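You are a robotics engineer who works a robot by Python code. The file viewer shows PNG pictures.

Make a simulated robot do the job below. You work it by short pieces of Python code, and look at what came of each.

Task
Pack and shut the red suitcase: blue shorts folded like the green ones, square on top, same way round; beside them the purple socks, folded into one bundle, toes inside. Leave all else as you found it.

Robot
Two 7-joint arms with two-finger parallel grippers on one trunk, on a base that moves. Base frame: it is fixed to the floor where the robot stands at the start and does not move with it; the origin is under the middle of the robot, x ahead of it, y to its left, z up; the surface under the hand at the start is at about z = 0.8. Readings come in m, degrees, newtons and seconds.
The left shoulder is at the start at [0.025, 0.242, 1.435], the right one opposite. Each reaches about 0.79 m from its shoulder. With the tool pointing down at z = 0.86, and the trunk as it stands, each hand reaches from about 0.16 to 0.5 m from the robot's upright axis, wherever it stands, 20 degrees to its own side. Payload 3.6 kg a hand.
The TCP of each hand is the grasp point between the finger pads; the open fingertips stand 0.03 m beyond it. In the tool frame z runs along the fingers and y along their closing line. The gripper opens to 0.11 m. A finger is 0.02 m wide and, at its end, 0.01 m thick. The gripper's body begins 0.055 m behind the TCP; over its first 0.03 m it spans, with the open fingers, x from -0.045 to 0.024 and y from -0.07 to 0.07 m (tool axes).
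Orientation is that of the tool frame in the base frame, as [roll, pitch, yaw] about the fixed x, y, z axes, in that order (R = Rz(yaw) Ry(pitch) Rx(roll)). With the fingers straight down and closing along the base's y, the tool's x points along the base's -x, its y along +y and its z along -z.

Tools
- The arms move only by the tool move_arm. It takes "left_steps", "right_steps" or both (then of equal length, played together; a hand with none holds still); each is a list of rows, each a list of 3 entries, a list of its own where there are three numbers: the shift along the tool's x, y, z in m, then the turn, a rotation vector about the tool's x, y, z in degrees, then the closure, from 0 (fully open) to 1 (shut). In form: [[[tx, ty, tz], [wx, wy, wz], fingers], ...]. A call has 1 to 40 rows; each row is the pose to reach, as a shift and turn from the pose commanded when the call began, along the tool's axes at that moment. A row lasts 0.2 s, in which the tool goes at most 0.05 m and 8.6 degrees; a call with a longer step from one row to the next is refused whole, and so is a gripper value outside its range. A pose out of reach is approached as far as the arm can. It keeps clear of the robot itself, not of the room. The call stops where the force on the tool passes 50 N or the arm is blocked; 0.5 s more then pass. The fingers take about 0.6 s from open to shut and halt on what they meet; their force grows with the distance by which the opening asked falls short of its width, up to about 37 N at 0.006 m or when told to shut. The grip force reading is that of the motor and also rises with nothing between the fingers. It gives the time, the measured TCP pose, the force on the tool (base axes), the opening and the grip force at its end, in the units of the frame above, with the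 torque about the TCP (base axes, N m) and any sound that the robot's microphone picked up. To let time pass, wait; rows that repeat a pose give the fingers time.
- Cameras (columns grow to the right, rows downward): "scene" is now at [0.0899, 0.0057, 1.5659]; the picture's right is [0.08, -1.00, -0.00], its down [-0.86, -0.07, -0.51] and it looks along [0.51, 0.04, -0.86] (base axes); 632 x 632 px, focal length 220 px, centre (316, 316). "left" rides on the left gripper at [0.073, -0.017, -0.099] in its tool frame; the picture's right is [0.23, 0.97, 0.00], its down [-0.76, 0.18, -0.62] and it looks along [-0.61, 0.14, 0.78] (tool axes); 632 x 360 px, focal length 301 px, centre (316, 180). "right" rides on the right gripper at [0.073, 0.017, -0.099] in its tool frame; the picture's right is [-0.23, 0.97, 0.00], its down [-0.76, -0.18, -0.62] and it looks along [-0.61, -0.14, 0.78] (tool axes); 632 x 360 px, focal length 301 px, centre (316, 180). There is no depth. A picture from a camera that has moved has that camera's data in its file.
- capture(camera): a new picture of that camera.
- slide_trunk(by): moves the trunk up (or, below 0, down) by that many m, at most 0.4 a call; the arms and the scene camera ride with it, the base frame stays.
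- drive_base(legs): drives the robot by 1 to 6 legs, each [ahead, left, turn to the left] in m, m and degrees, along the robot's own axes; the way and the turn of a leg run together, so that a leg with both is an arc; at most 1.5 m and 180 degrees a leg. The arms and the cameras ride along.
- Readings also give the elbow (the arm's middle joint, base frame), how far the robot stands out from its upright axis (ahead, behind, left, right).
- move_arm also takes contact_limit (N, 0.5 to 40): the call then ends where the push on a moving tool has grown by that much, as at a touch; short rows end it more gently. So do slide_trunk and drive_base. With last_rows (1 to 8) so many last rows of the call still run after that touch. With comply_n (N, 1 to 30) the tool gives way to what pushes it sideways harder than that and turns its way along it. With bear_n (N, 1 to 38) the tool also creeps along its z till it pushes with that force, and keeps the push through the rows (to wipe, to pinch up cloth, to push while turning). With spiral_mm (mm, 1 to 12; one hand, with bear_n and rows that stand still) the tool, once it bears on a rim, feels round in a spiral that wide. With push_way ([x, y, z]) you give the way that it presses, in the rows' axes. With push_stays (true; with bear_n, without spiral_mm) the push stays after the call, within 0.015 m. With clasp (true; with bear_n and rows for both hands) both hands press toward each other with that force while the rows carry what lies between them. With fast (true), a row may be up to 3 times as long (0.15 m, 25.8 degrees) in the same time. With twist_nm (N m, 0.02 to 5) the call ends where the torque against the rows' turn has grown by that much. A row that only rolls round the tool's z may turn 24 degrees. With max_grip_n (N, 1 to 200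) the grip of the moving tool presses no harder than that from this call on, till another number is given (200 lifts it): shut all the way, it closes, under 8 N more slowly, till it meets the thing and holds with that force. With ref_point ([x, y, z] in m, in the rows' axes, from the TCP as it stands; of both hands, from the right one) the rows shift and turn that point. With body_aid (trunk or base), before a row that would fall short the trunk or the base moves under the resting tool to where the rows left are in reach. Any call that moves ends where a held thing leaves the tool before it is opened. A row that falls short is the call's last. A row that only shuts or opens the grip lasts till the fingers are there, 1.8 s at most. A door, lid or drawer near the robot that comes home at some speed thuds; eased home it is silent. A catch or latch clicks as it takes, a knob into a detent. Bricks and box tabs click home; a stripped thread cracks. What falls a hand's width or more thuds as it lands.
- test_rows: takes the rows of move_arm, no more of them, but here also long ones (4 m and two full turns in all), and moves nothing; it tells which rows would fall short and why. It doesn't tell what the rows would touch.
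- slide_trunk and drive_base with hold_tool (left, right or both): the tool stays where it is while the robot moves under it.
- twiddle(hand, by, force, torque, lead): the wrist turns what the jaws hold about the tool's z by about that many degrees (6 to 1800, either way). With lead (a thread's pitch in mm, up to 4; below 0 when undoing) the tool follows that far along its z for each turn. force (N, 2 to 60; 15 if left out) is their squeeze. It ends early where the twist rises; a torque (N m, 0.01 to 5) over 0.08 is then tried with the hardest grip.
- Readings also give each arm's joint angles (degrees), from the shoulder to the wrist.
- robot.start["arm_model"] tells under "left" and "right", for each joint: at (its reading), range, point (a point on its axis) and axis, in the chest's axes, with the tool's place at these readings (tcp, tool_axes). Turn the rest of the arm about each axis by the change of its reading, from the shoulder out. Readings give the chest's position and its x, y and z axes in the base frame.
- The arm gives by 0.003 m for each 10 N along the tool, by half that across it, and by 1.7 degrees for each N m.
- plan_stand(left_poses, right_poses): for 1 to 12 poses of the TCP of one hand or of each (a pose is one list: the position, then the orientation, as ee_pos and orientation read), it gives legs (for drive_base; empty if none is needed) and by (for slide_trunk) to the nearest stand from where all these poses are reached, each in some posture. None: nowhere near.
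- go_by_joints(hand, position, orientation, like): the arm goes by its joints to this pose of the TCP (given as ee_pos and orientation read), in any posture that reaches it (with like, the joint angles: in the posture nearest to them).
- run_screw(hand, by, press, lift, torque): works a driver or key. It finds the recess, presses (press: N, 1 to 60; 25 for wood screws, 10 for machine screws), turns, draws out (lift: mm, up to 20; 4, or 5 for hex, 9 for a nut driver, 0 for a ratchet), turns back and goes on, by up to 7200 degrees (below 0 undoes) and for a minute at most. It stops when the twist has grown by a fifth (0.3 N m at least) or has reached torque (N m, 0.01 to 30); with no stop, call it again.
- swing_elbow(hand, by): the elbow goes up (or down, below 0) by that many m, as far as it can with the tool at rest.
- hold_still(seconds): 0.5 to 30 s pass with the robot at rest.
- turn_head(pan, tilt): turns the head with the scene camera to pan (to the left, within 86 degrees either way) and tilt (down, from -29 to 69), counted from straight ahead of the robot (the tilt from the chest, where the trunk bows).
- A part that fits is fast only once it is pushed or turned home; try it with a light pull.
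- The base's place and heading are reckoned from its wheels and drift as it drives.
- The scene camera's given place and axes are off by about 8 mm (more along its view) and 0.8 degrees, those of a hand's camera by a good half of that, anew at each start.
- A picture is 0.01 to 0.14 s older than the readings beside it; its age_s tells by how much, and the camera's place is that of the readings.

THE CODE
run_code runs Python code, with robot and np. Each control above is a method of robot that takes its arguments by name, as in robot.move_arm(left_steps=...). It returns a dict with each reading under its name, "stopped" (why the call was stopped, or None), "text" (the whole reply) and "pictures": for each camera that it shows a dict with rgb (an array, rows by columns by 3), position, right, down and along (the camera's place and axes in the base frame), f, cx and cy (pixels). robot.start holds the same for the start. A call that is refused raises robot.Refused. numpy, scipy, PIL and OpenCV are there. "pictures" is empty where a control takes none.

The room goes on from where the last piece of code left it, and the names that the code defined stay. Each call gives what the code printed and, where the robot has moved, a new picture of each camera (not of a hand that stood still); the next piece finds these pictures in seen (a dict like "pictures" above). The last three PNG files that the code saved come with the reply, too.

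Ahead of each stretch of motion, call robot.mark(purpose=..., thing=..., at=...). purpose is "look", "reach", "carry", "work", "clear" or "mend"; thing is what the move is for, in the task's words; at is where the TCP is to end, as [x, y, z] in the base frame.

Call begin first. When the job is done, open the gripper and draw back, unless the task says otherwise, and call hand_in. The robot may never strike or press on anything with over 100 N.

Request:
begin()

```text
The code runs in /workdir/runs/start0.
clock: 0.0
left_ee_pos: [0.3388, 0.0607, 0.9915]
left_orientation: [179.7, -0.3, 180.0]
left_force: [0.0, 0.0, 0.0]
left_wrist_torque: [0.0, 0.0, 0.0]
left_grip_width: 0.11
left_finger_force: 0.1
left_joint angles: [8.9, -4.1, -30.2, 96.8, 50.8, -135.0, 80.9]
left_elbow: [0.0939, 0.2049, 1.1313]
right_ee_pos: [0.4214, -0.2788, 1.0713]
right_orientation: [179.8, -0.3, -179.8]
right_force: [0.0, 0.0, 0.0]
right_wrist_torque: [0.0, 0.0, 0.0]
right_grip_width: 0.11
right_finger_force: 0.0
right_joint angles: [70.9, 52.0, -94.9, 99.1, -130.5, 85.4, -154.8]
right_elbow: [0.227, -0.4701, 1.3589]
trunk travel left (down, up): [-0.548, 0.215]
robot x, y, heading: [0.0031, -0.0028, 0.0]
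stands out: [0.48, 0.28, 0.3, 0.54]
chest position: [0.006, -0.0003, 1.4351]
chest axes: [[0.9999, 0.0, -0.0155], [0.0, 1.0, 0.0001], [0.0155, -0.0001, 0.9999]]
head pan, tilt: [4.7, 59.4]
at 0 s; pictures: scene, right, left
```

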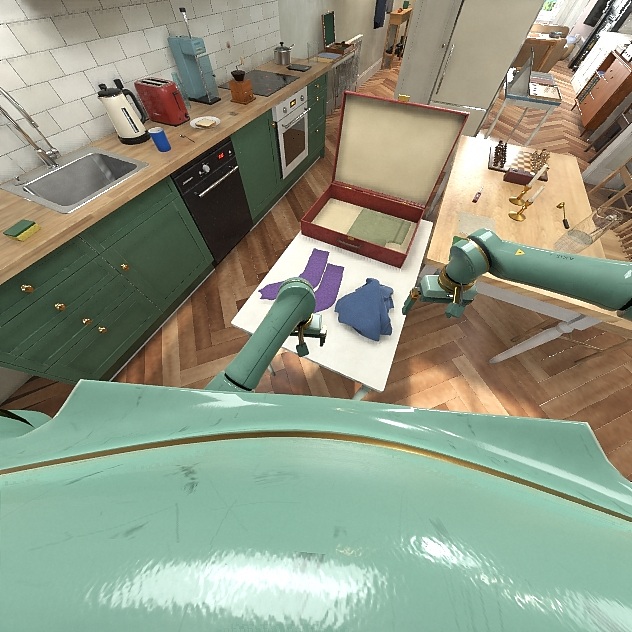

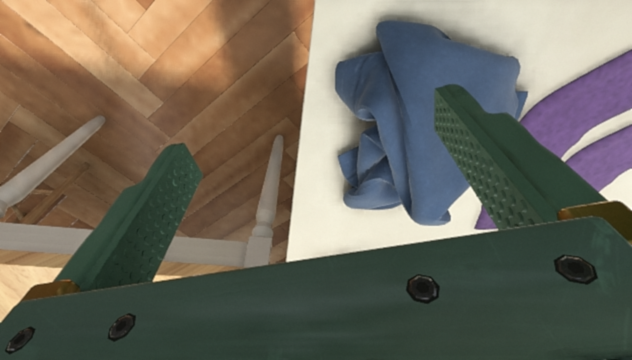

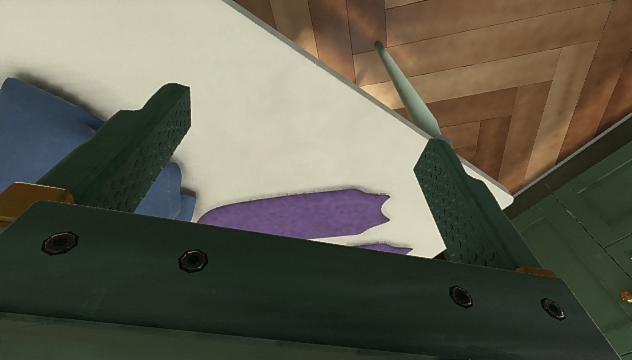

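```python
from PIL import Image
import cv2, json
S=robot.start
print(S.keys())
print(S['text'])
for k,p in S['pictures'].items():
    print(k,{a:(b if a!='rgb' else b.shape) for a,b in p.items()})
def crop(p,x0,y0,x1,y1,s=4,name='c.png'):
    im=Image.fromarray(p['rgb'][y0:y1,x0:x1]).resize(((x1-x0)*s,(y1-y0)*s),Image.BICUBIC); im.save(name); return im
crop(S['pictures']['scene'],220,80,480,400,4,'a.png')
crop(S['pictures']['scene'],290,170,440,280,8,'b.png')
print(S['arm_model'])
```

```text
dict_keys(['stopped', 'text', 'clock', 'left_ee_pos', 'left_orientation', 'left_force', 'left_wrist_torque', 'left_grip_width', 'left_finger_force', 'left_joint angles', 'left_elbow', 'right_ee_pos', 'right_orientation', 'right_force', 'right_wrist_torque', 'right_grip_width', 'right_finger_force', 'right_joint angles', 'right_elbow', 'trunk travel left (down, up)', 'robot x, y, heading', 'stands out', 'chest position', 'chest axes', 'head pan, tilt', 'pictures', 'arm_model'])
clock: 0.0
left_ee_pos: [0.3388, 0.0607, 0.9915]
left_orientation: [179.7, -0.3, 180.0]
left_force: [0.0, 0.0, 0.0]
left_wrist_torque: [0.0, 0.0, 0.0]
left_grip_width: 0.11
left_finger_force: 0.1
left_joint angles: [8.9, -4.1, -30.2, 96.8, 50.8, -135.0, 80.9]
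left_elbow: [0.0939, 0.2049, 1.1313]
right_ee_pos: [0.4214, -0.2788, 1.0713]
right_orientation: [179.8, -0.3, -179.8]
right_force: [0.0, 0.0, 0.0]
right_wrist_torque: [0.0, 0.0, 0.0]
right_grip_width: 0.11
right_finger_force: 0.0
right_joint angles: [70.9, 52.0, -94.9, 99.1, -130.5, 85.4, -154.8]
right_elbow: [0.227, -0.4701, 1.3589]
trunk travel left (down, up): [-0.548, 0.215]
robot x, y, heading: [0.0031, -0.0028, 0.0]
stands out: [0.48, 0.28, 0.3, 0.54]
chest position: [0.006, -0.0003, 1.4351]
chest axes: [[0.9999, 0.0, -0.0155], [0.0, 1.0, 0.0001], [0.0155, -0.0001, 0.9999]]
head pan, tilt: [4.7, 59.4]
scene {'position': array([0.0899, 0.0057, 1.5659]), 'right': array([ 8.170e-02, -9.967e-01, -2.000e-04]), 'down': array([-0.8583, -0.0703, -0.5084]), 'along': array([ 0.5066,  0.0417, -0.8611]), 'f': 220.0, 'cx': 316.0, 'cy': 316.0, 'age_s': 0.042, 'rgb': (632, 632, 3)}
right {'position': array([ 0.3486, -0.2626,  1.1696]), 'right': array([0.2242, 0.9745, 0.0025]), 'down': array([ 0.7646, -0.1774,  0.6195]), 'along': array([ 0.6042, -0.137 , -0.785 ]), 'f': 301.1, 'cx': 316.0, 'cy': 180.0, 'age_s': 0.019, 'rgb': (360, 632, 3)}
left {'position': array([0.2665, 0.0426, 1.0911]), 'right': array([-0.2275,  0.9737,  0.0066]), 'down': array([0.7645, 0.1744, 0.6206]), 'along': array([ 0.6032,  0.1463, -0.784 ]), 'f': 301.1, 'cx': 316.0, 'cy': 180.0, 'age_s': 0.047, 'rgb': (360, 632, 3)}
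{'left': {'at': [8.93, -4.12, -30.18, 96.84, 50.81, -135.0, 80.93], 'range': [[-66.0, 170.0], [-23.0, 147.0], [-147.0, 147.0], [2.0, 144.0], [-164.0, 164.0], [-164.0, 164.0], [-172.0, 172.0]], 'point': [[0.0195, 0.1739, 0.0002], [0.0195, 0.2419, 0.0002], [0.034, 0.2352, -0.092], [0.0927, 0.2049, -0.3022], [0.176, 0.1559, -0.3038], [0.3373, 0.0601, -0.2477], [0.3379, 0.0604, -0.3027]], 'axis': [[0.0, -1.0, 0.0001], [0.9878, 0.0, 0.1556], [-0.1552, 0.0719, 0.9853], [-0.5063, -0.8622, -0.0168], [-0.8238, 0.4893, -0.2863], [-0.8602, -0.139, 0.4906], [-0.0104, -0.0047, 0.9999]], 'slides': [False, False, False, False, False, False, False], 'tcp': [0.3393, 0.061, -0.4377], 'tool_axes': [[-1.0, -0.0001, -0.0104], [-0.0002, 1.0, 0.0047], [0.0104, 0.0047, -0.9999]]}, 'right': {'at': [70.9, 51.98, -94.94, 99.07, -130.52, 85.37, -154.81], 'range': [[-66.0, 170.0], [-23.0, 147.0], [-147.0, 147.0], [2.0, 144.0], [-164.0, 164.0], [-164.0, 164.0], [-172.0, 172.0]], 'point': [[0.0195, -0.1735, 0.0003], [0.0195, -0.2415, 0.0003], [0.074, -0.3152, -0.0185], [0.2219, -0.4694, -0.0724], [0.2985, -0.422, -0.1076], [0.4185, -0.279, -0.1667], [0.4191, -0.2789, -0.2217]], 'axis': [[0.0, -1.0, 0.0001], [-0.3269, -0.0001, -0.9451], [0.5821, -0.7878, -0.2012], [0.3898, 0.0532, 0.9194], [0.6129, 0.7302, -0.3021], [-0.3652, 0.7837, -0.5024], [0.0112, 0.0024, -0.9999]], 'slides': [False, False, False, False, False, False, False], 'tcp': [0.4206, -0.2785, -0.3567], 'tool_axes': [[-0.9999, -0.0029, -0.0112], [-0.003, 1.0, 0.0024], [0.0112, 0.0024, -0.9999]]}}
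at 0 s; pictures: a.png, b.png
```

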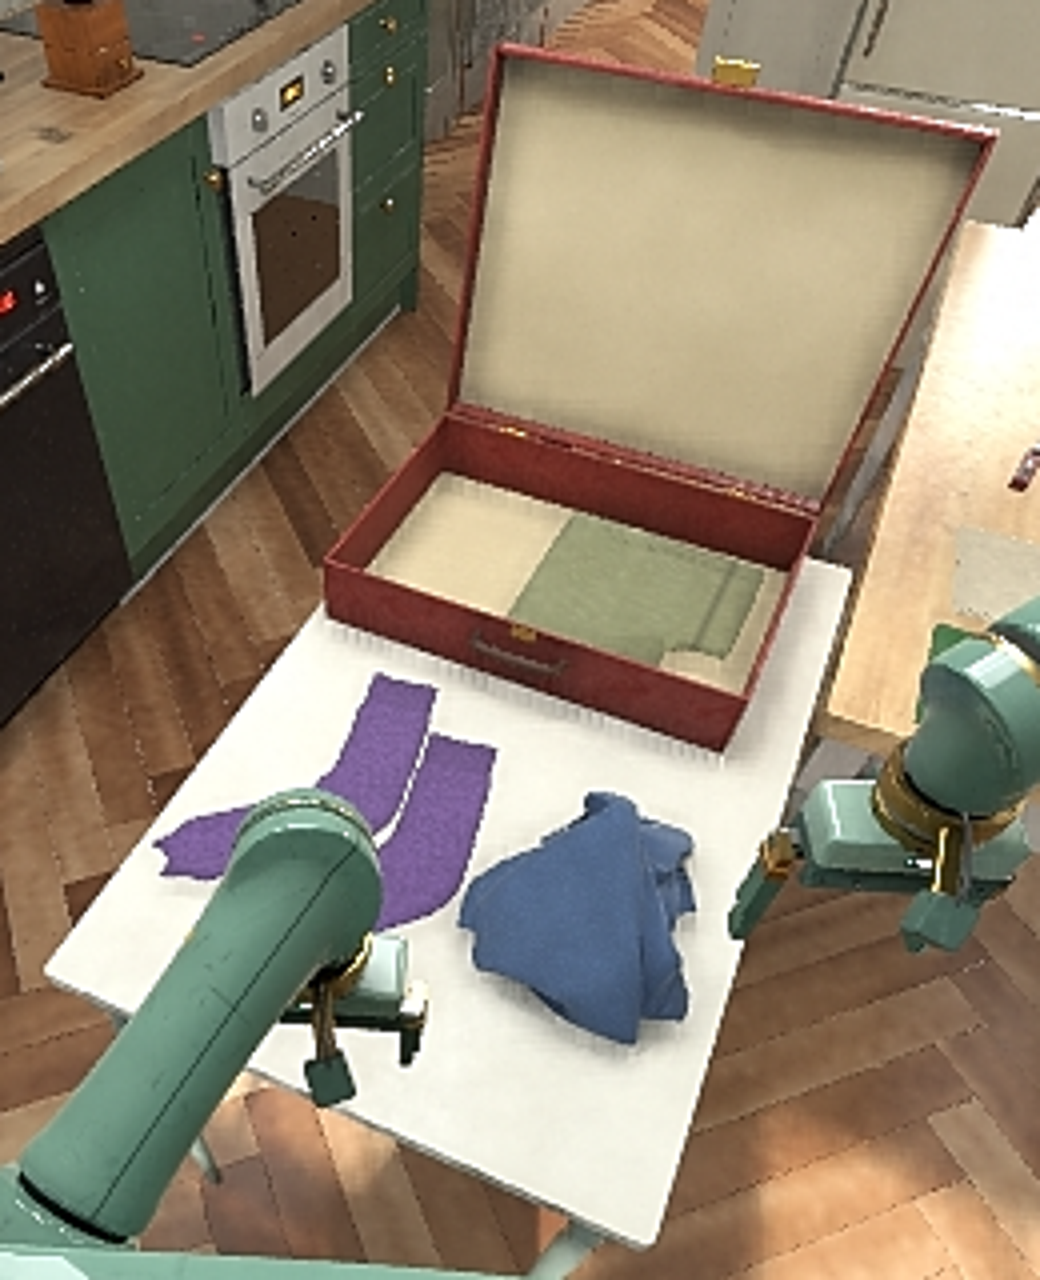

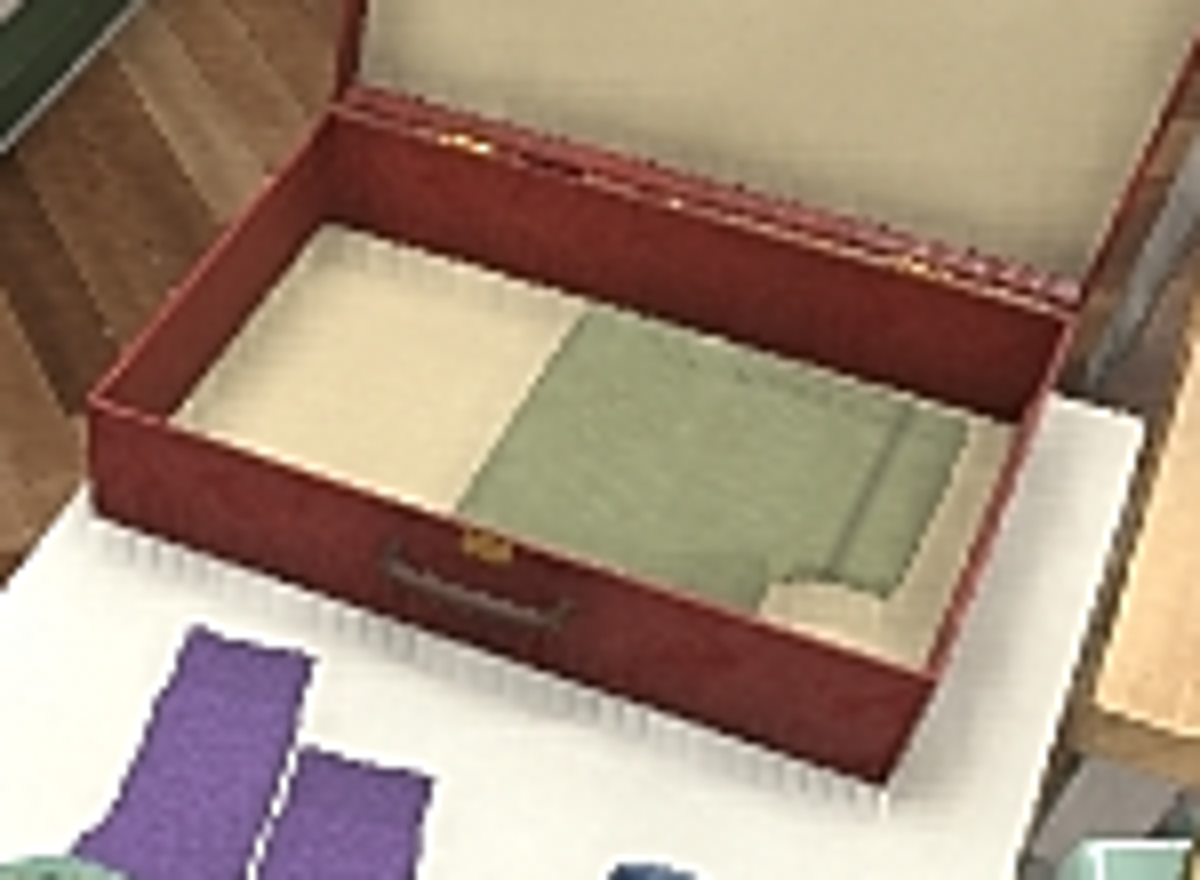

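```python
from scipy.spatial.transform import Rotation as Rot
def ray(p,u,v):
    d=np.array(p['along'])+np.array(p['right'])*(u-p['cx'])/p['f']+np.array(p['down'])*(v-p['cy'])/p['f']
    return np.array(p['position']),d/np.linalg.norm(d)
def onz(p,u,v,z):
    o,d=ray(p,u,v); return o+d*(z-o[2])/d[2]
def proj(p,X):
    X=np.asarray(X,float); d=X-np.array(p['position'])
    z=d@np.array(p['along'])
    return np.stack([p['cx']+p['f']*(d@np.array(p['right']))/z,p['cy']+p['f']*(d@np.array(p['down']))/z],-1)
def tri(obs):
    A=np.zeros((3,3));b=np.zeros(3)
    for p,u,v in obs:
        o,d=ray(p,u,v);M=np.eye(3)-np.outer(d,d);A+=M;b+=M@o
    X=np.linalg.solve(A,b)
    return X,[np.round(proj(p,X)-[u,v],1) for p,u,v in obs]
def top(p,z,x0,x1,y0,y1,res=0.001,name=None,grid=0.05):
    xs=np.arange(x1,x0,-res);ys=np.arange(y1,y0,-res)
    X,Y=np.meshgrid(xs,ys,indexing='ij')
    P=np.stack([X,Y,np.full_like(X,z)],-1)
    uv=proj(p,P).astype(np.float32)
    im=cv2.remap(p['rgb'],uv[...,0],uv[...,1],cv2.INTER_CUBIC)
    im=np.ascontiguousarray(im)
    if grid:
        ov=im.copy()
        for x in np.arange(np.ceil(x0/grid)*grid,x1,grid):
            r=int(round((x1-x)/res));cv2.line(ov,(0,r),(im.shape[1],r),(255,0,0),1);cv2.putText(im,'%.2f'%x,(2,r-2),0,0.4,(255,255,0),1);cv2.putText(ov,'%.2f'%x,(2,r-2),0,0.4,(255,255,0),1)
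        for y in np.arange(np.ceil(y0/grid)*grid,y1,grid):
            c=int(round((y1-y)/res));cv2.line(ov,(c,0),(c,im.shape[0]),(255,0,0),1);cv2.putText(im,'%.2f'%y,(c+2,12),0,0.4,(255,255,0),1);cv2.putText(ov,'%.2f'%y,(c+2,12),0,0.4,(255,255,0),1)
        im=cv2.addWeighted(im,0.7,ov,0.3,0)
    if name: Image.fromarray(im).save(name)
    return im
P0=S['pictures']
top(P0['scene'],0.8,0.1,1.2,-0.5,0.5,0.001,'a.png')
top(P0['right'],0.8,0.1,0.8,-0.4,0.4,0.001,'b.png')
top(P0['left'],0.8,0.1,0.8,-0.4,0.4,0.001,'c.png')
sc=P0['scene']
for n,(u,v) in dict(nl=(231.5,322.5),nr=(383.7,391),fr=(433,222.5)).items(): print(n,onz(sc,u,v,0.8))
print(tri([(sc,231.5,322.5),(P0['left'],512,196)]))
```

```text
nl [0.48320038 0.37503263 0.8       ]
nr [ 0.26695189 -0.20825103  0.8       ]
fr [ 1.17597431 -0.53861001  0.8       ]
(array([0.49644851, 0.39584185, 0.75792723]), [array([-0.7,  1.7]), array([-3. ,  4.4])])
at 0 s; pictures: a.png, b.png, c.png
```

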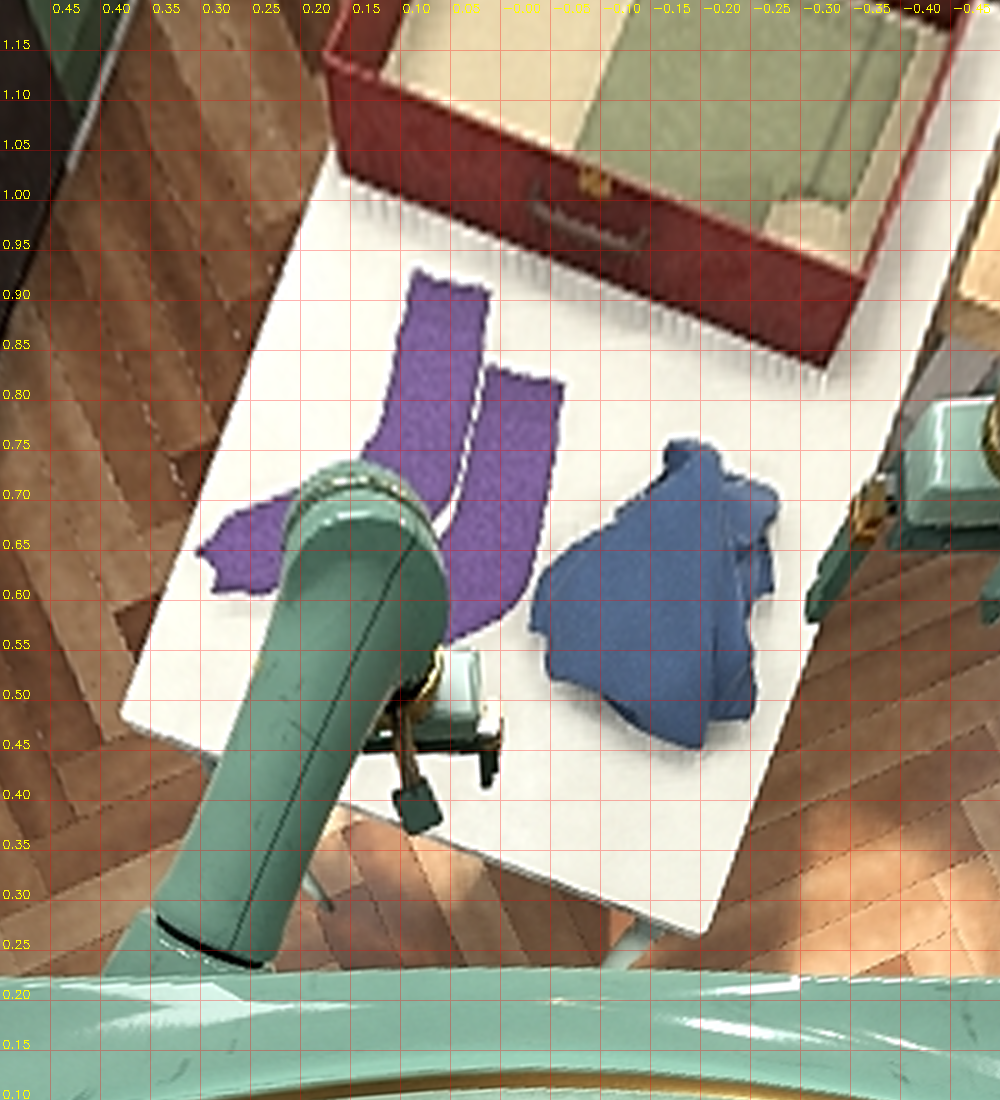

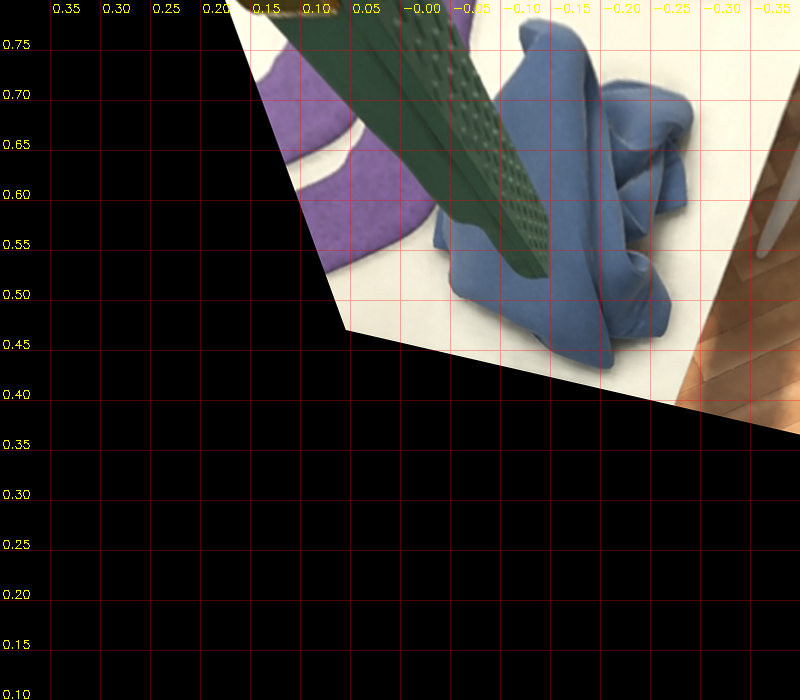

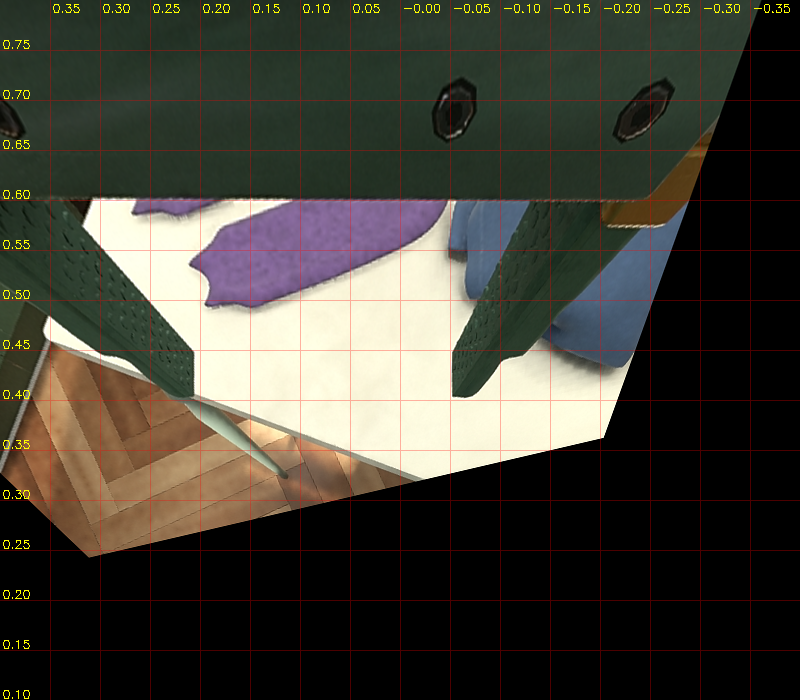

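```python
def gcrop(p,x0,y0,x1,y1,s=4,name='c.png',step=10):
    im=np.array(Image.fromarray(p['rgb'][y0:y1,x0:x1]).resize(((x1-x0)*s,(y1-y0)*s),Image.BICUBIC))
    for x in range((x0//step+1)*step,x1,step):
        c=int((x-x0+0.5)*s);cv2.line(im,(c,0),(c,6),(255,0,0),1)
        if (x//step)%2==0 or step*s>=50: cv2.putText(im,str(x),(c-12,18),0,0.4,(255,0,0),1)
    for y in range((y0//step+1)*step,y1,step):
        r=int((y-y0+0.5)*s);cv2.line(im,(0,r),(6,r),(255,0,0),1)
        if (y//step)%2==0 or step*s>=50: cv2.putText(im,str(y),(8,r+4),0,0.4,(255,0,0),1)
    Image.fromarray(im).save(name)
gcrop(P0['left'],330,150,540,280,5,'a.png')
gcrop(P0['right'],320,0,632,260,4,'b.png')
gcrop(sc,225,235,410,400,6,'c.png')
```

```text
at 0 s; pictures: a.png, b.png, c.png
```

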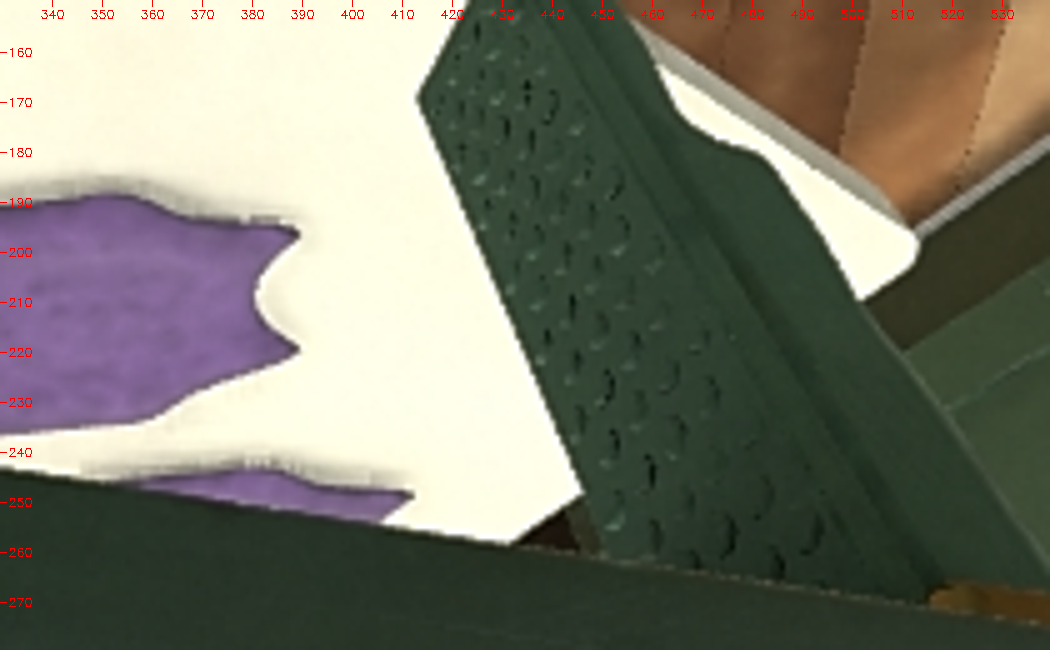

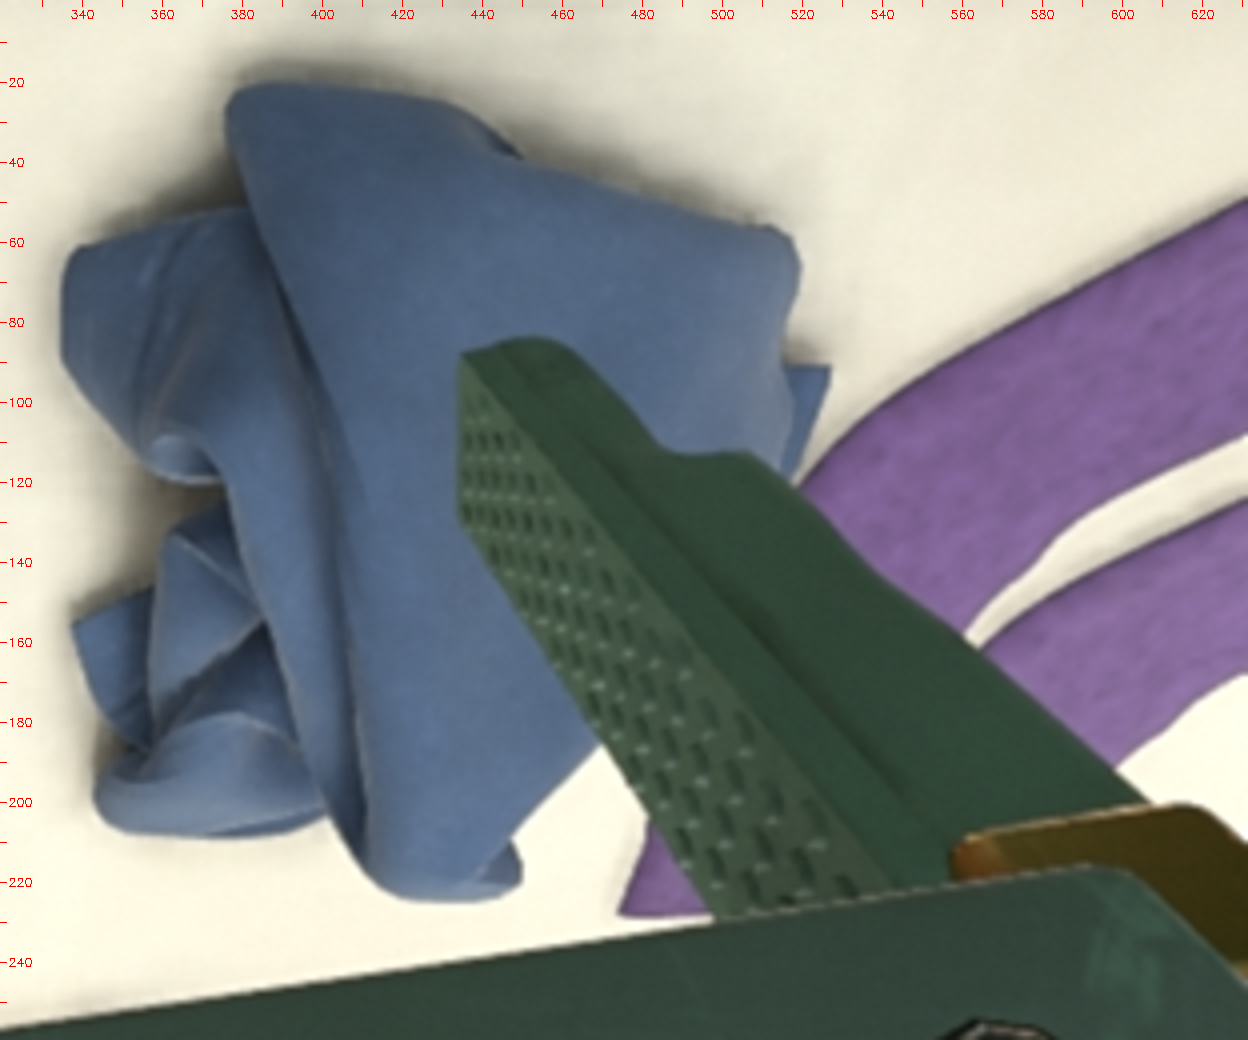

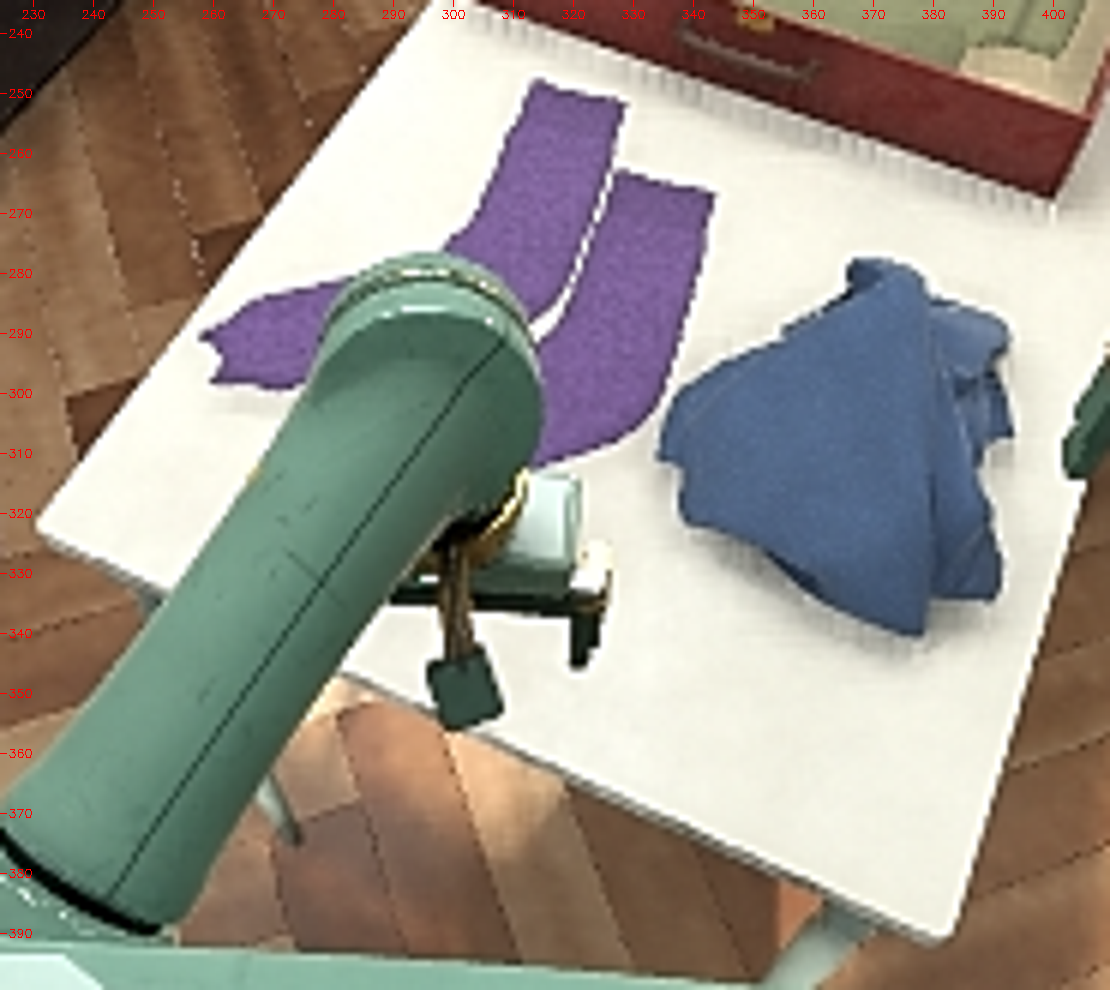

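```python
print(tri([(sc,230,322),(P0['left'],515,198.5)]))
print(tri([(sc,259.3,298),(P0['left'],412.5,248.5)]))
print(tri([(sc,343.8,266.7),(P0['right'],473.5,228.5)]))
print(tri([(sc,334.3,311),(P0['right'],527.5,91)]))
print(tri([(sc,393.3,307),(P0['right'],337,155.5)]))
print(tri([(sc,378,340),(P0['right'],378,23)]))
zt=0.77
for n,(u,v) in dict(nl=(230,322),nr=(382.5,391.7),fr=(433,222.5)).items(): print(n,onz(sc,u,v,zt))
def b8(x,y): return (290+x/8-0.5,170+y/8-0.5)
for n,xy in dict(fl_b=(93,515),fr_b=(884,785)).items(): print(n,onz(sc,*b8(*xy),zt))
for h in (0.08,0.09,0.1,0.11):
  print(h,[ (n,np.round(onz(sc,*b8(*xy),zt+h),3)) for n,xy in dict(fl=(88,400),fr=(932,680),br=(1072,318),bl=(335,105)).items()])
for n,xy in dict(g1=(588,312),g2=(968,422),g3=(893,596),g4=(775,577),g5=(757,608),g6=(455,510),inbl=(322,222)).items(): print(n,onz(sc,*b8(*xy),zt+0.015))
```

```text
(array([0.49859202, 0.40239313, 0.75870112]), [array([-0.7,  1.6]), array([-2.8,  4. ])])
(array([0.64519807, 0.31008294, 0.74679328]), [array([-0.1,  0. ]), array([-0.1,  0.1])])
(array([ 0.83476593, -0.06570843,  0.77840468]), [array([-0.2,  0.4]), array([-0.1,  1.1])])
(array([ 0.56140319, -0.03047359,  0.80060892]), [array([0. , 1.8]), array([1.2, 5.6])])
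(array([ 0.63640741, -0.29008097,  0.74969546]), [array([-0.1,  1.4]), array([0.8, 3.6])])
(array([ 0.44207256, -0.20474632,  0.80272943]), [array([1.5, 2.7]), array([6.4, 8.4])])
nl [0.50041402 0.39633422 0.77      ]
nr [ 0.27115972 -0.21228015  0.77      ]
fr [ 1.21851542 -0.55993042  0.77      ]
fl_b [1.06384507 0.16615164 0.77      ]
fr_b [ 0.86151778 -0.33777339  0.77      ]
0.08 [('fl', array([1.074, 0.166, 0.85 ])), ('fr', array([ 0.866, -0.339,  0.85 ])), ('br', array([ 1.212, -0.473,  0.85 ])), ('bl', array([1.427, 0.025, 0.85 ]))]
0.09 [('fl', array([1.06 , 0.164, 0.86 ])), ('fr', array([ 0.856, -0.334,  0.86 ])), ('br', array([ 1.196, -0.467,  0.86 ])), ('bl', array([1.408, 0.024, 0.86 ]))]
0.1 [('fl', array([1.047, 0.161, 0.87 ])), ('fr', array([ 0.845, -0.33 ,  0.87 ])), ('br', array([ 1.18, -0.46,  0.87])), ('bl', array([1.39 , 0.024, 0.87 ]))]
0.11 [('fl', array([1.033, 0.159, 0.88 ])), ('fr', array([ 0.834, -0.325,  0.88 ])), ('br', array([ 1.165, -0.453,  0.88 ])), ('bl', array([1.371, 0.024, 0.88 ]))]
g1 [ 1.29230997 -0.16875125  0.785     ]
g2 [ 1.1893308  -0.42618732  0.785     ]
g3 [ 1.01052583 -0.35502387  0.785     ]
g4 [ 1.02216572 -0.28133788  0.785     ]
g5 [ 0.99237051 -0.26764214  0.785     ]
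g6 [ 1.0699221  -0.07528114  0.785     ]
inbl [1.38763734 0.02879626 0.785     ]
at 0 s; pictures: none, as the robot has not moved
```

```python
top(sc,0.0,-0.3,2.7,-1.5,1.7,0.003,'a.png',grid=0.25)
top(sc,0.76,-0.1,2.2,-1.3,1.5,0.0025,'b.png',grid=0.25)
import inspect
print([m for m in dir(robot) if not m.startswith('_')])
for pose in ([0.6,0.0,0.79,180,0,160],[0.8,0.0,0.79,180,0,160],[0.9,0.05,0.79,180,0,160],[1.15,-0.25,0.82,180,0,160]):
    try:
        r=robot.plan_stand(left_poses=[pose]);print(pose,r['text'] if isinstance(r,dict) else r)
    except Exception as e: print(e)
```

```text
['Refused', 'start']
[0.6, 0.0, 0.79, 180, 0, 160] legs: [[0.075, 0.0, 0.0]]
by: -0.4
[0.8, 0.0, 0.79, 180, 0, 160] legs: [[0.075, 0.0, 0.0], [0.0, 0.0, -60.0]]
by: -0.4
[0.9, 0.05, 0.79, 180, 0, 160] legs: [[0.525, -0.45, 0.0]]
by: -0.2
[1.15, -0.25, 0.82, 180, 0, 160] legs: [[0.6, -0.525, 0.0]]
by: -0.3
at 0 s; pictures: scene, a.png, b.png
```

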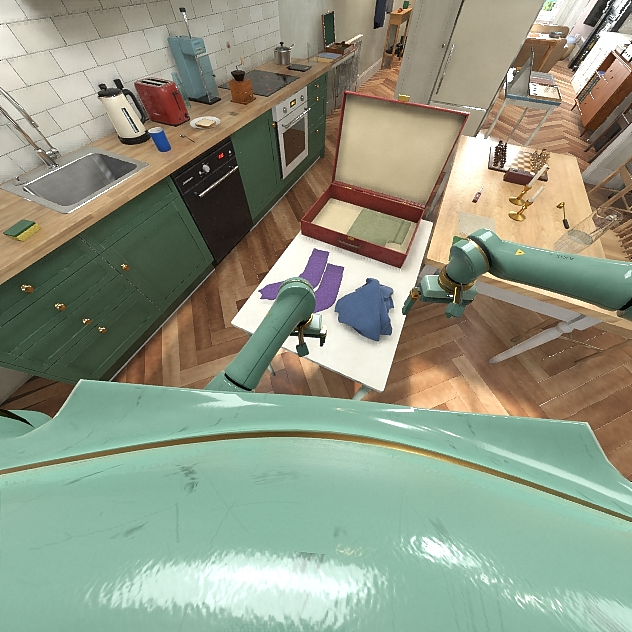

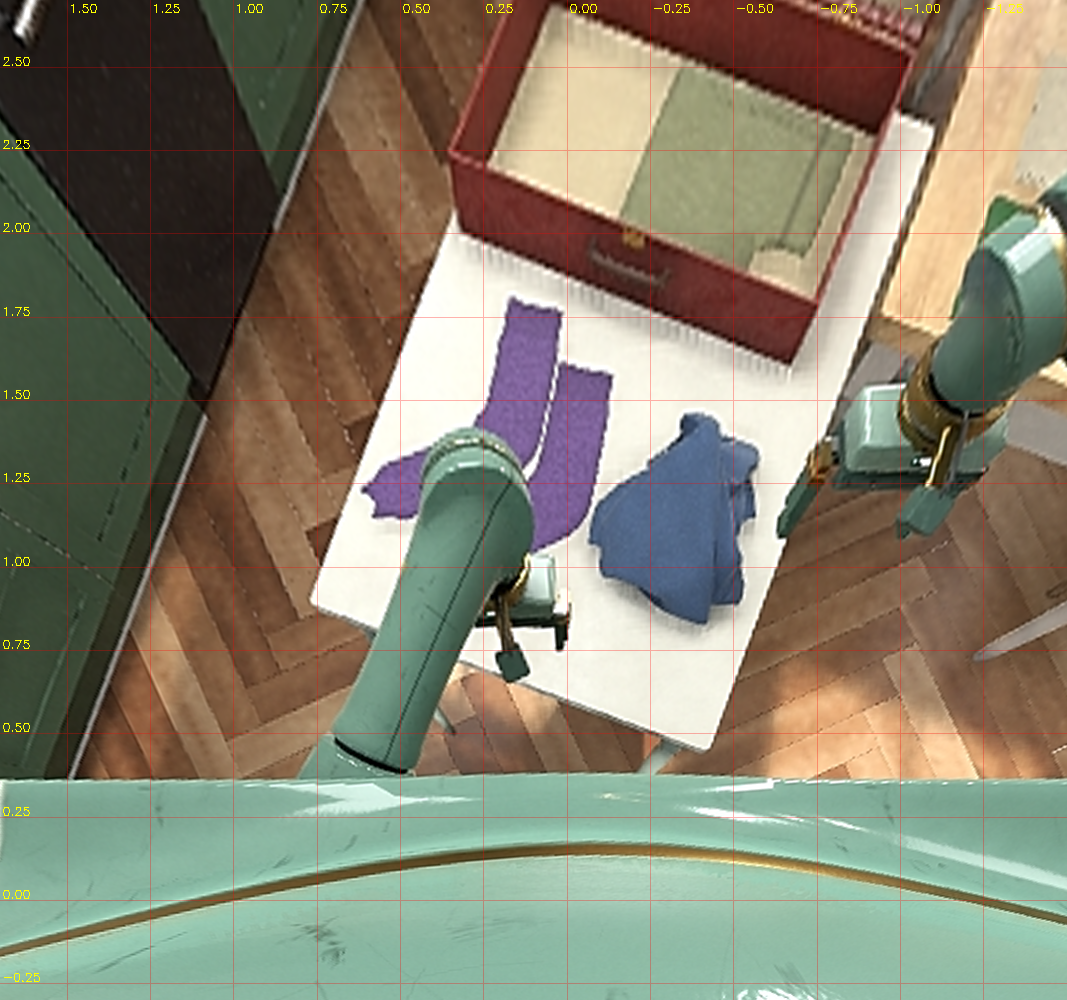

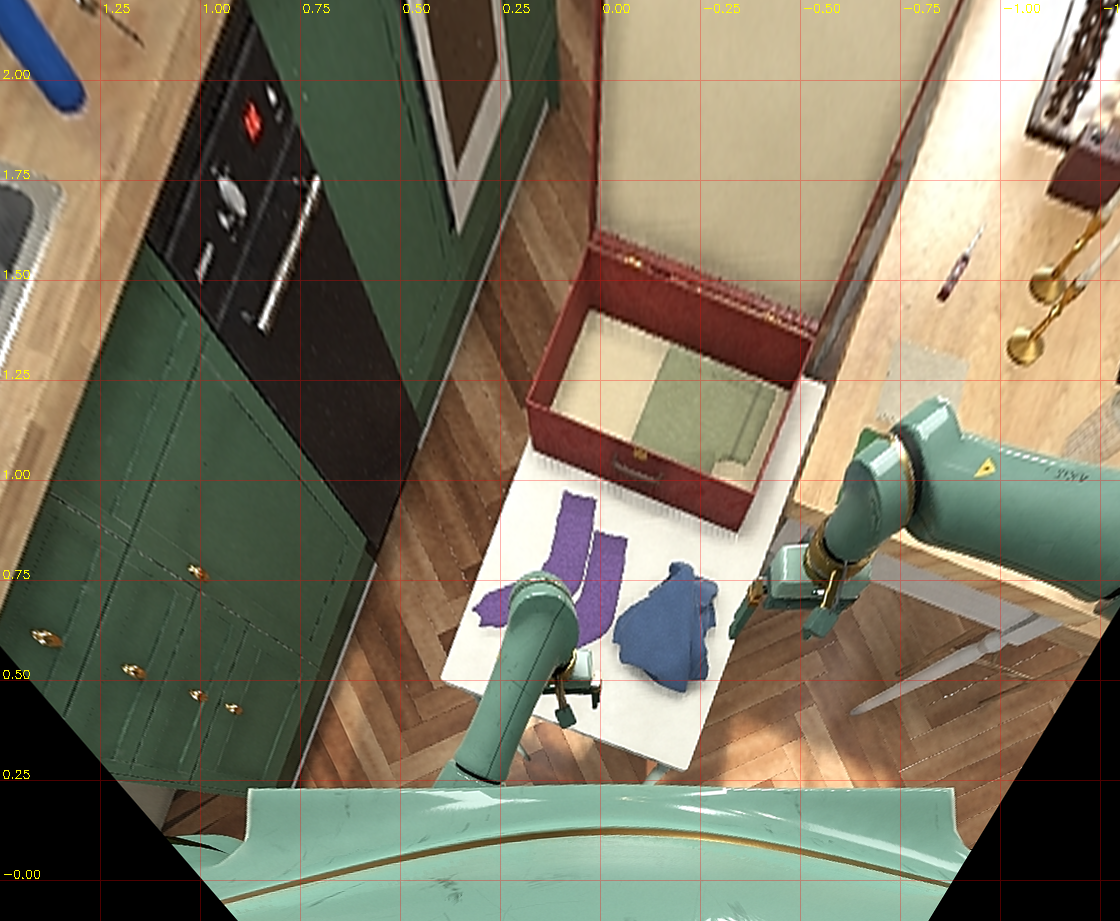

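```python
robot.mark(purpose="look",thing="way to the table's left side",at=list(S['left_ee_pos']))
r=robot.turn_head(pan=62,tilt=59)
print(r['text'])
pl=robot.capture(camera='scene')['pictures']['scene']
top(pl,0.0,-1.3,1.7,-0.8,2.2,0.003,'a.png',grid=0.25)
```

```text
clock: 1.7
left_ee_pos: [0.3388, 0.0607, 0.9915]
left_orientation: [179.7, -0.3, 180.0]
left_force: [0.2, -0.1, -0.1]
left_wrist_torque: [0.01, 0.03, 0.0]
left_grip_width: 0.11
left_finger_force: 0.0
left_joint angles: [8.9, -4.1, -30.2, 96.8, 50.8, -135.0, 80.9]
left_elbow: [0.0939, 0.2049, 1.1313]
right_ee_pos: [0.4214, -0.2788, 1.0713]
right_orientation: [179.8, -0.3, -179.8]
right_force: [0.1, 0.1, 0.0]
right_wrist_torque: [-0.01, 0.01, 0.0]
right_grip_width: 0.11
right_finger_force: 0.0
right_joint angles: [70.9, 52.0, -94.9, 99.1, -130.5, 85.4, -154.8]
right_elbow: [0.227, -0.4701, 1.3589]
trunk travel left (down, up): [-0.548, 0.215]
robot x, y, heading: [0.0031, -0.0028, 0.0]
stands out: [0.48, 0.28, 0.3, 0.54]
chest position: [0.0059, -0.0003, 1.4351]
chest axes: [[0.9999, 0.0, -0.0155], [0.0, 1.0, 0.0001], [0.0155, -0.0001, 0.9999]]
head pan, tilt: [62.0, 58.9]
at 2 s; pictures: scene, a.png
```

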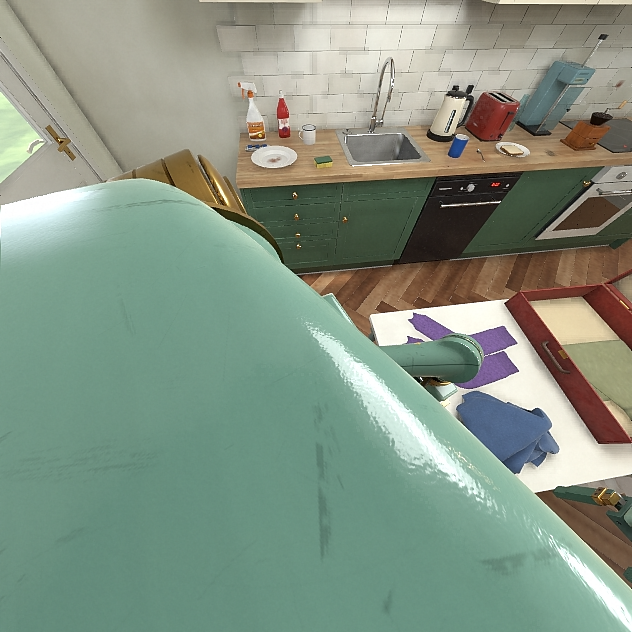

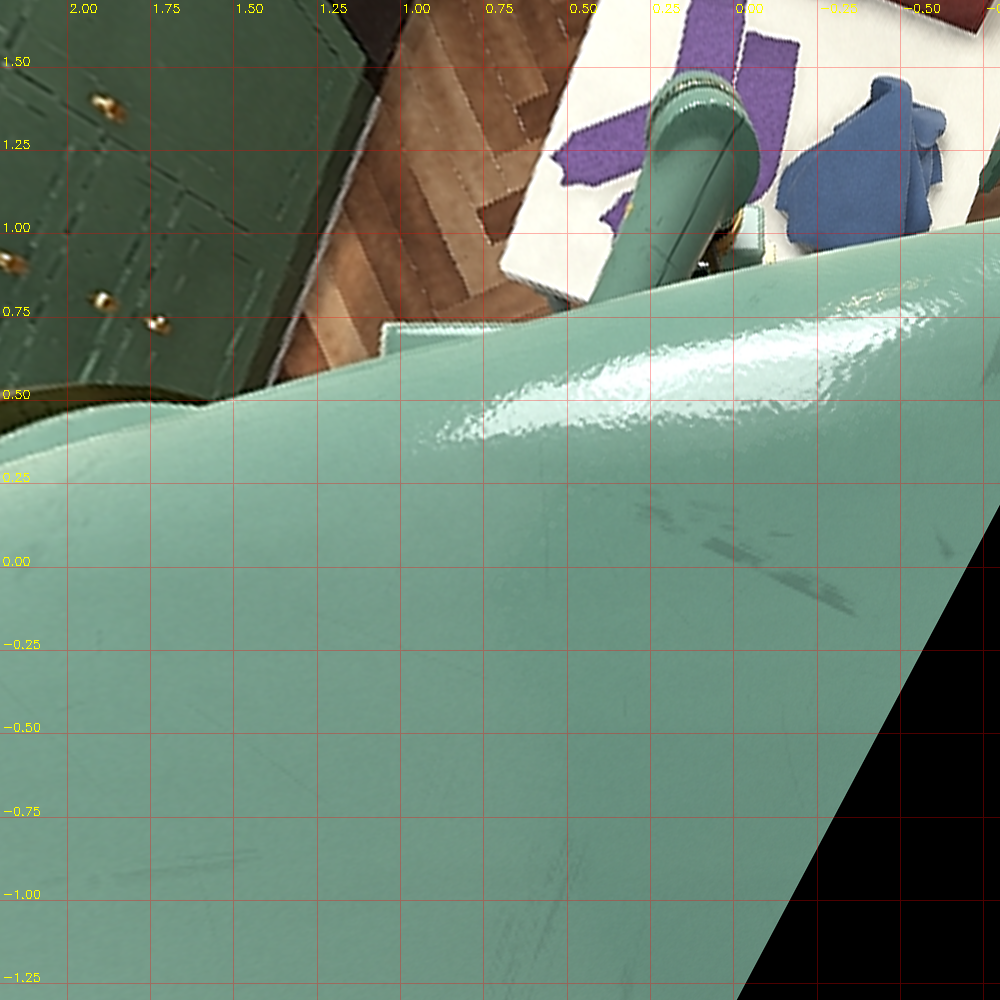

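```python
print({a:b for a,b in pl.items() if a!='rgb'})
zt=0.76
TH=np.radians(-20.5); O=np.array([0.39,0.095,0.0])
U=np.array([np.cos(TH),np.sin(TH),0]);V=np.array([-np.sin(TH),np.cos(TH),0])
def T2B(u,v,z=0): return O+U*u+V*v+np.array([0,0,z])
def B2T(X): d=np.asarray(X,float)-O; return np.array([d@U,d@V,d[2]])
for n,(u,v) in dict(nl=(230,322),nr=(382.5,391.7),fr=(433,222.5),leg=(274,374)).items(): print(n,B2T(onz(sc,u,v,zt if n!='leg' else 0)).round(3))
print('leg',B2T(onz(P0['left'],378,42,0)), B2T(onz(P0['right'],103,120,0)),B2T(onz(P0['right'],281,137,0)))
for n,xy in dict(fl_b=(93,515),fr_b=(884,785)).items(): print(n,B2T(onz(sc,*b8(*xy),zt)).round(3))
print([ (n,B2T(onz(sc,*b8(*xy),zt+0.085)).round(3)) for n,xy in dict(fl=(88,400),fr=(932,680),br=(1072,318),bl=(335,105)).items()])
for n,xy in dict(g1=(588,312),g2=(968,422),g3=(893,596),g4=(775,577),g5=(757,608),g6=(455,510),inbl=(322,222)).items(): print(n,B2T(onz(sc,*b8(*xy),zt+0.015)).round(3))
print('counter top edge',[B2T(onz(pl,u,v,0.9)).round(3) for u,v in ((237,188),(430,176),(600,166))])
print('plinth',[B2T(onz(pl,u,v,0.0)).round(3) for u,v in ((300,275),(395,266),(600,249))])
def ps(L=None,R=None):
    kw={}
    if L: kw['left_poses']=L
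    if R: kw['right_poses']=R
    r=robot.plan_stand(**kw)
    if r.get('legs') is None: return r['text']
    x=np.array([0.0031,-0.0028]);h=0
    for a,l,t in r['legs']:
        x=x+np.array([a*np.cos(h)-l*np.sin(h),a*np.sin(h)+l*np.cos(h)]);h+=np.radians(t)
    return B2T([*x,0]).round(3)[:2],np.degrees(h-TH).round(0),r['by']
def pz(u,v,z,yaw=90): return list(T2B(u,v,z))+[180,0,yaw-20.5]
print(ps([pz(0.5,0.2,0.79),pz(0.8,0.2,0.8)],[pz(0.3,0.2,0.79)]))
print(ps([pz(0.9,0.2,0.81)],[pz(0.8,0.2,0.81)]))
print(ps([pz(0.95,-0.2,0.81),pz(0.95,0.25,0.81)],[pz(0.72,-0.2,0.81),pz(0.72,0.25,0.81)]))
print(ps([pz(0.5,-0.2,0.79),pz(0.5,0.25,0.79)],[pz(0.1,-0.2,0.79),pz(0.1,0.25,0.79)]))
for v in (0.6,0.8,1.0,1.15):
  print(v,ps([pz(-0.3,v,0.9,-90)],[pz(-0.0,v,0.9,-90)]))
```

```text
{'position': array([0.0519, 0.0645, 1.5666]), 'right': array([ 8.830e-01, -4.694e-01, -4.000e-04]), 'down': array([-0.4022, -0.7561, -0.5163]), 'along': array([ 0.2421,  0.456 , -0.8564]), 'f': 220.0, 'cx': 316.0, 'cy': 316.0, 'age_s': 0.042}
nl [0.001 0.327 0.76 ]
nr [-0.001 -0.331  0.76 ]
fr [ 1.021 -0.325  0.76 ]
leg [ 0.023  0.272 -0.   ]
leg [0.00437949 0.23701745 0.        ] [ 0.79535844 -1.16955811  0.        ] [ 0.77987499 -0.41165406  0.        ]
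fl_b [0.617 0.309 0.76 ]
fr_b [ 0.604 -0.241  0.76 ]
[('fl', array([0.622, 0.309, 0.845])), ('fr', array([ 0.604, -0.24 ,  0.845])), ('br', array([ 0.977, -0.245,  0.845])), ('bl', array([1.005, 0.301, 0.845]))]
g1 [0.953 0.072 0.775]
g2 [ 0.946 -0.208  0.775]
g3 [ 0.751 -0.204  0.775]
g4 [ 0.736 -0.13   0.775]
g5 [ 0.703 -0.128  0.775]
g6 [0.709 0.082 0.775]
inbl [0.973 0.293 0.775]
counter top edge [array([-0.574,  1.116,  0.9  ]), array([0.517, 1.096, 0.9  ]), array([1.573, 1.071, 0.9  ])]
plinth [array([-0.273,  1.254, -0.   ]), array([0.645, 1.248, 0.   ]), array([2.786, 1.201, 0.   ])]
(array([0.313, 0.413]), np.float64(-70.0), -0.2)
(array([0.647, 0.378]), np.float64(-9.0), -0.2)
legs: None
by: None
legs: None
by: None
0.6 (array([-0.117,  0.492]), np.float64(20.0), 0.0)
0.8 (array([-0.099,  0.659]), np.float64(36.0), 0.0)
1.0 (array([-0.292,  0.747]), np.float64(50.0), -0.1)
1.15 (array([-0.318,  0.817]), np.float64(50.0), -0.2)
at 2 s; pictures: scene
```

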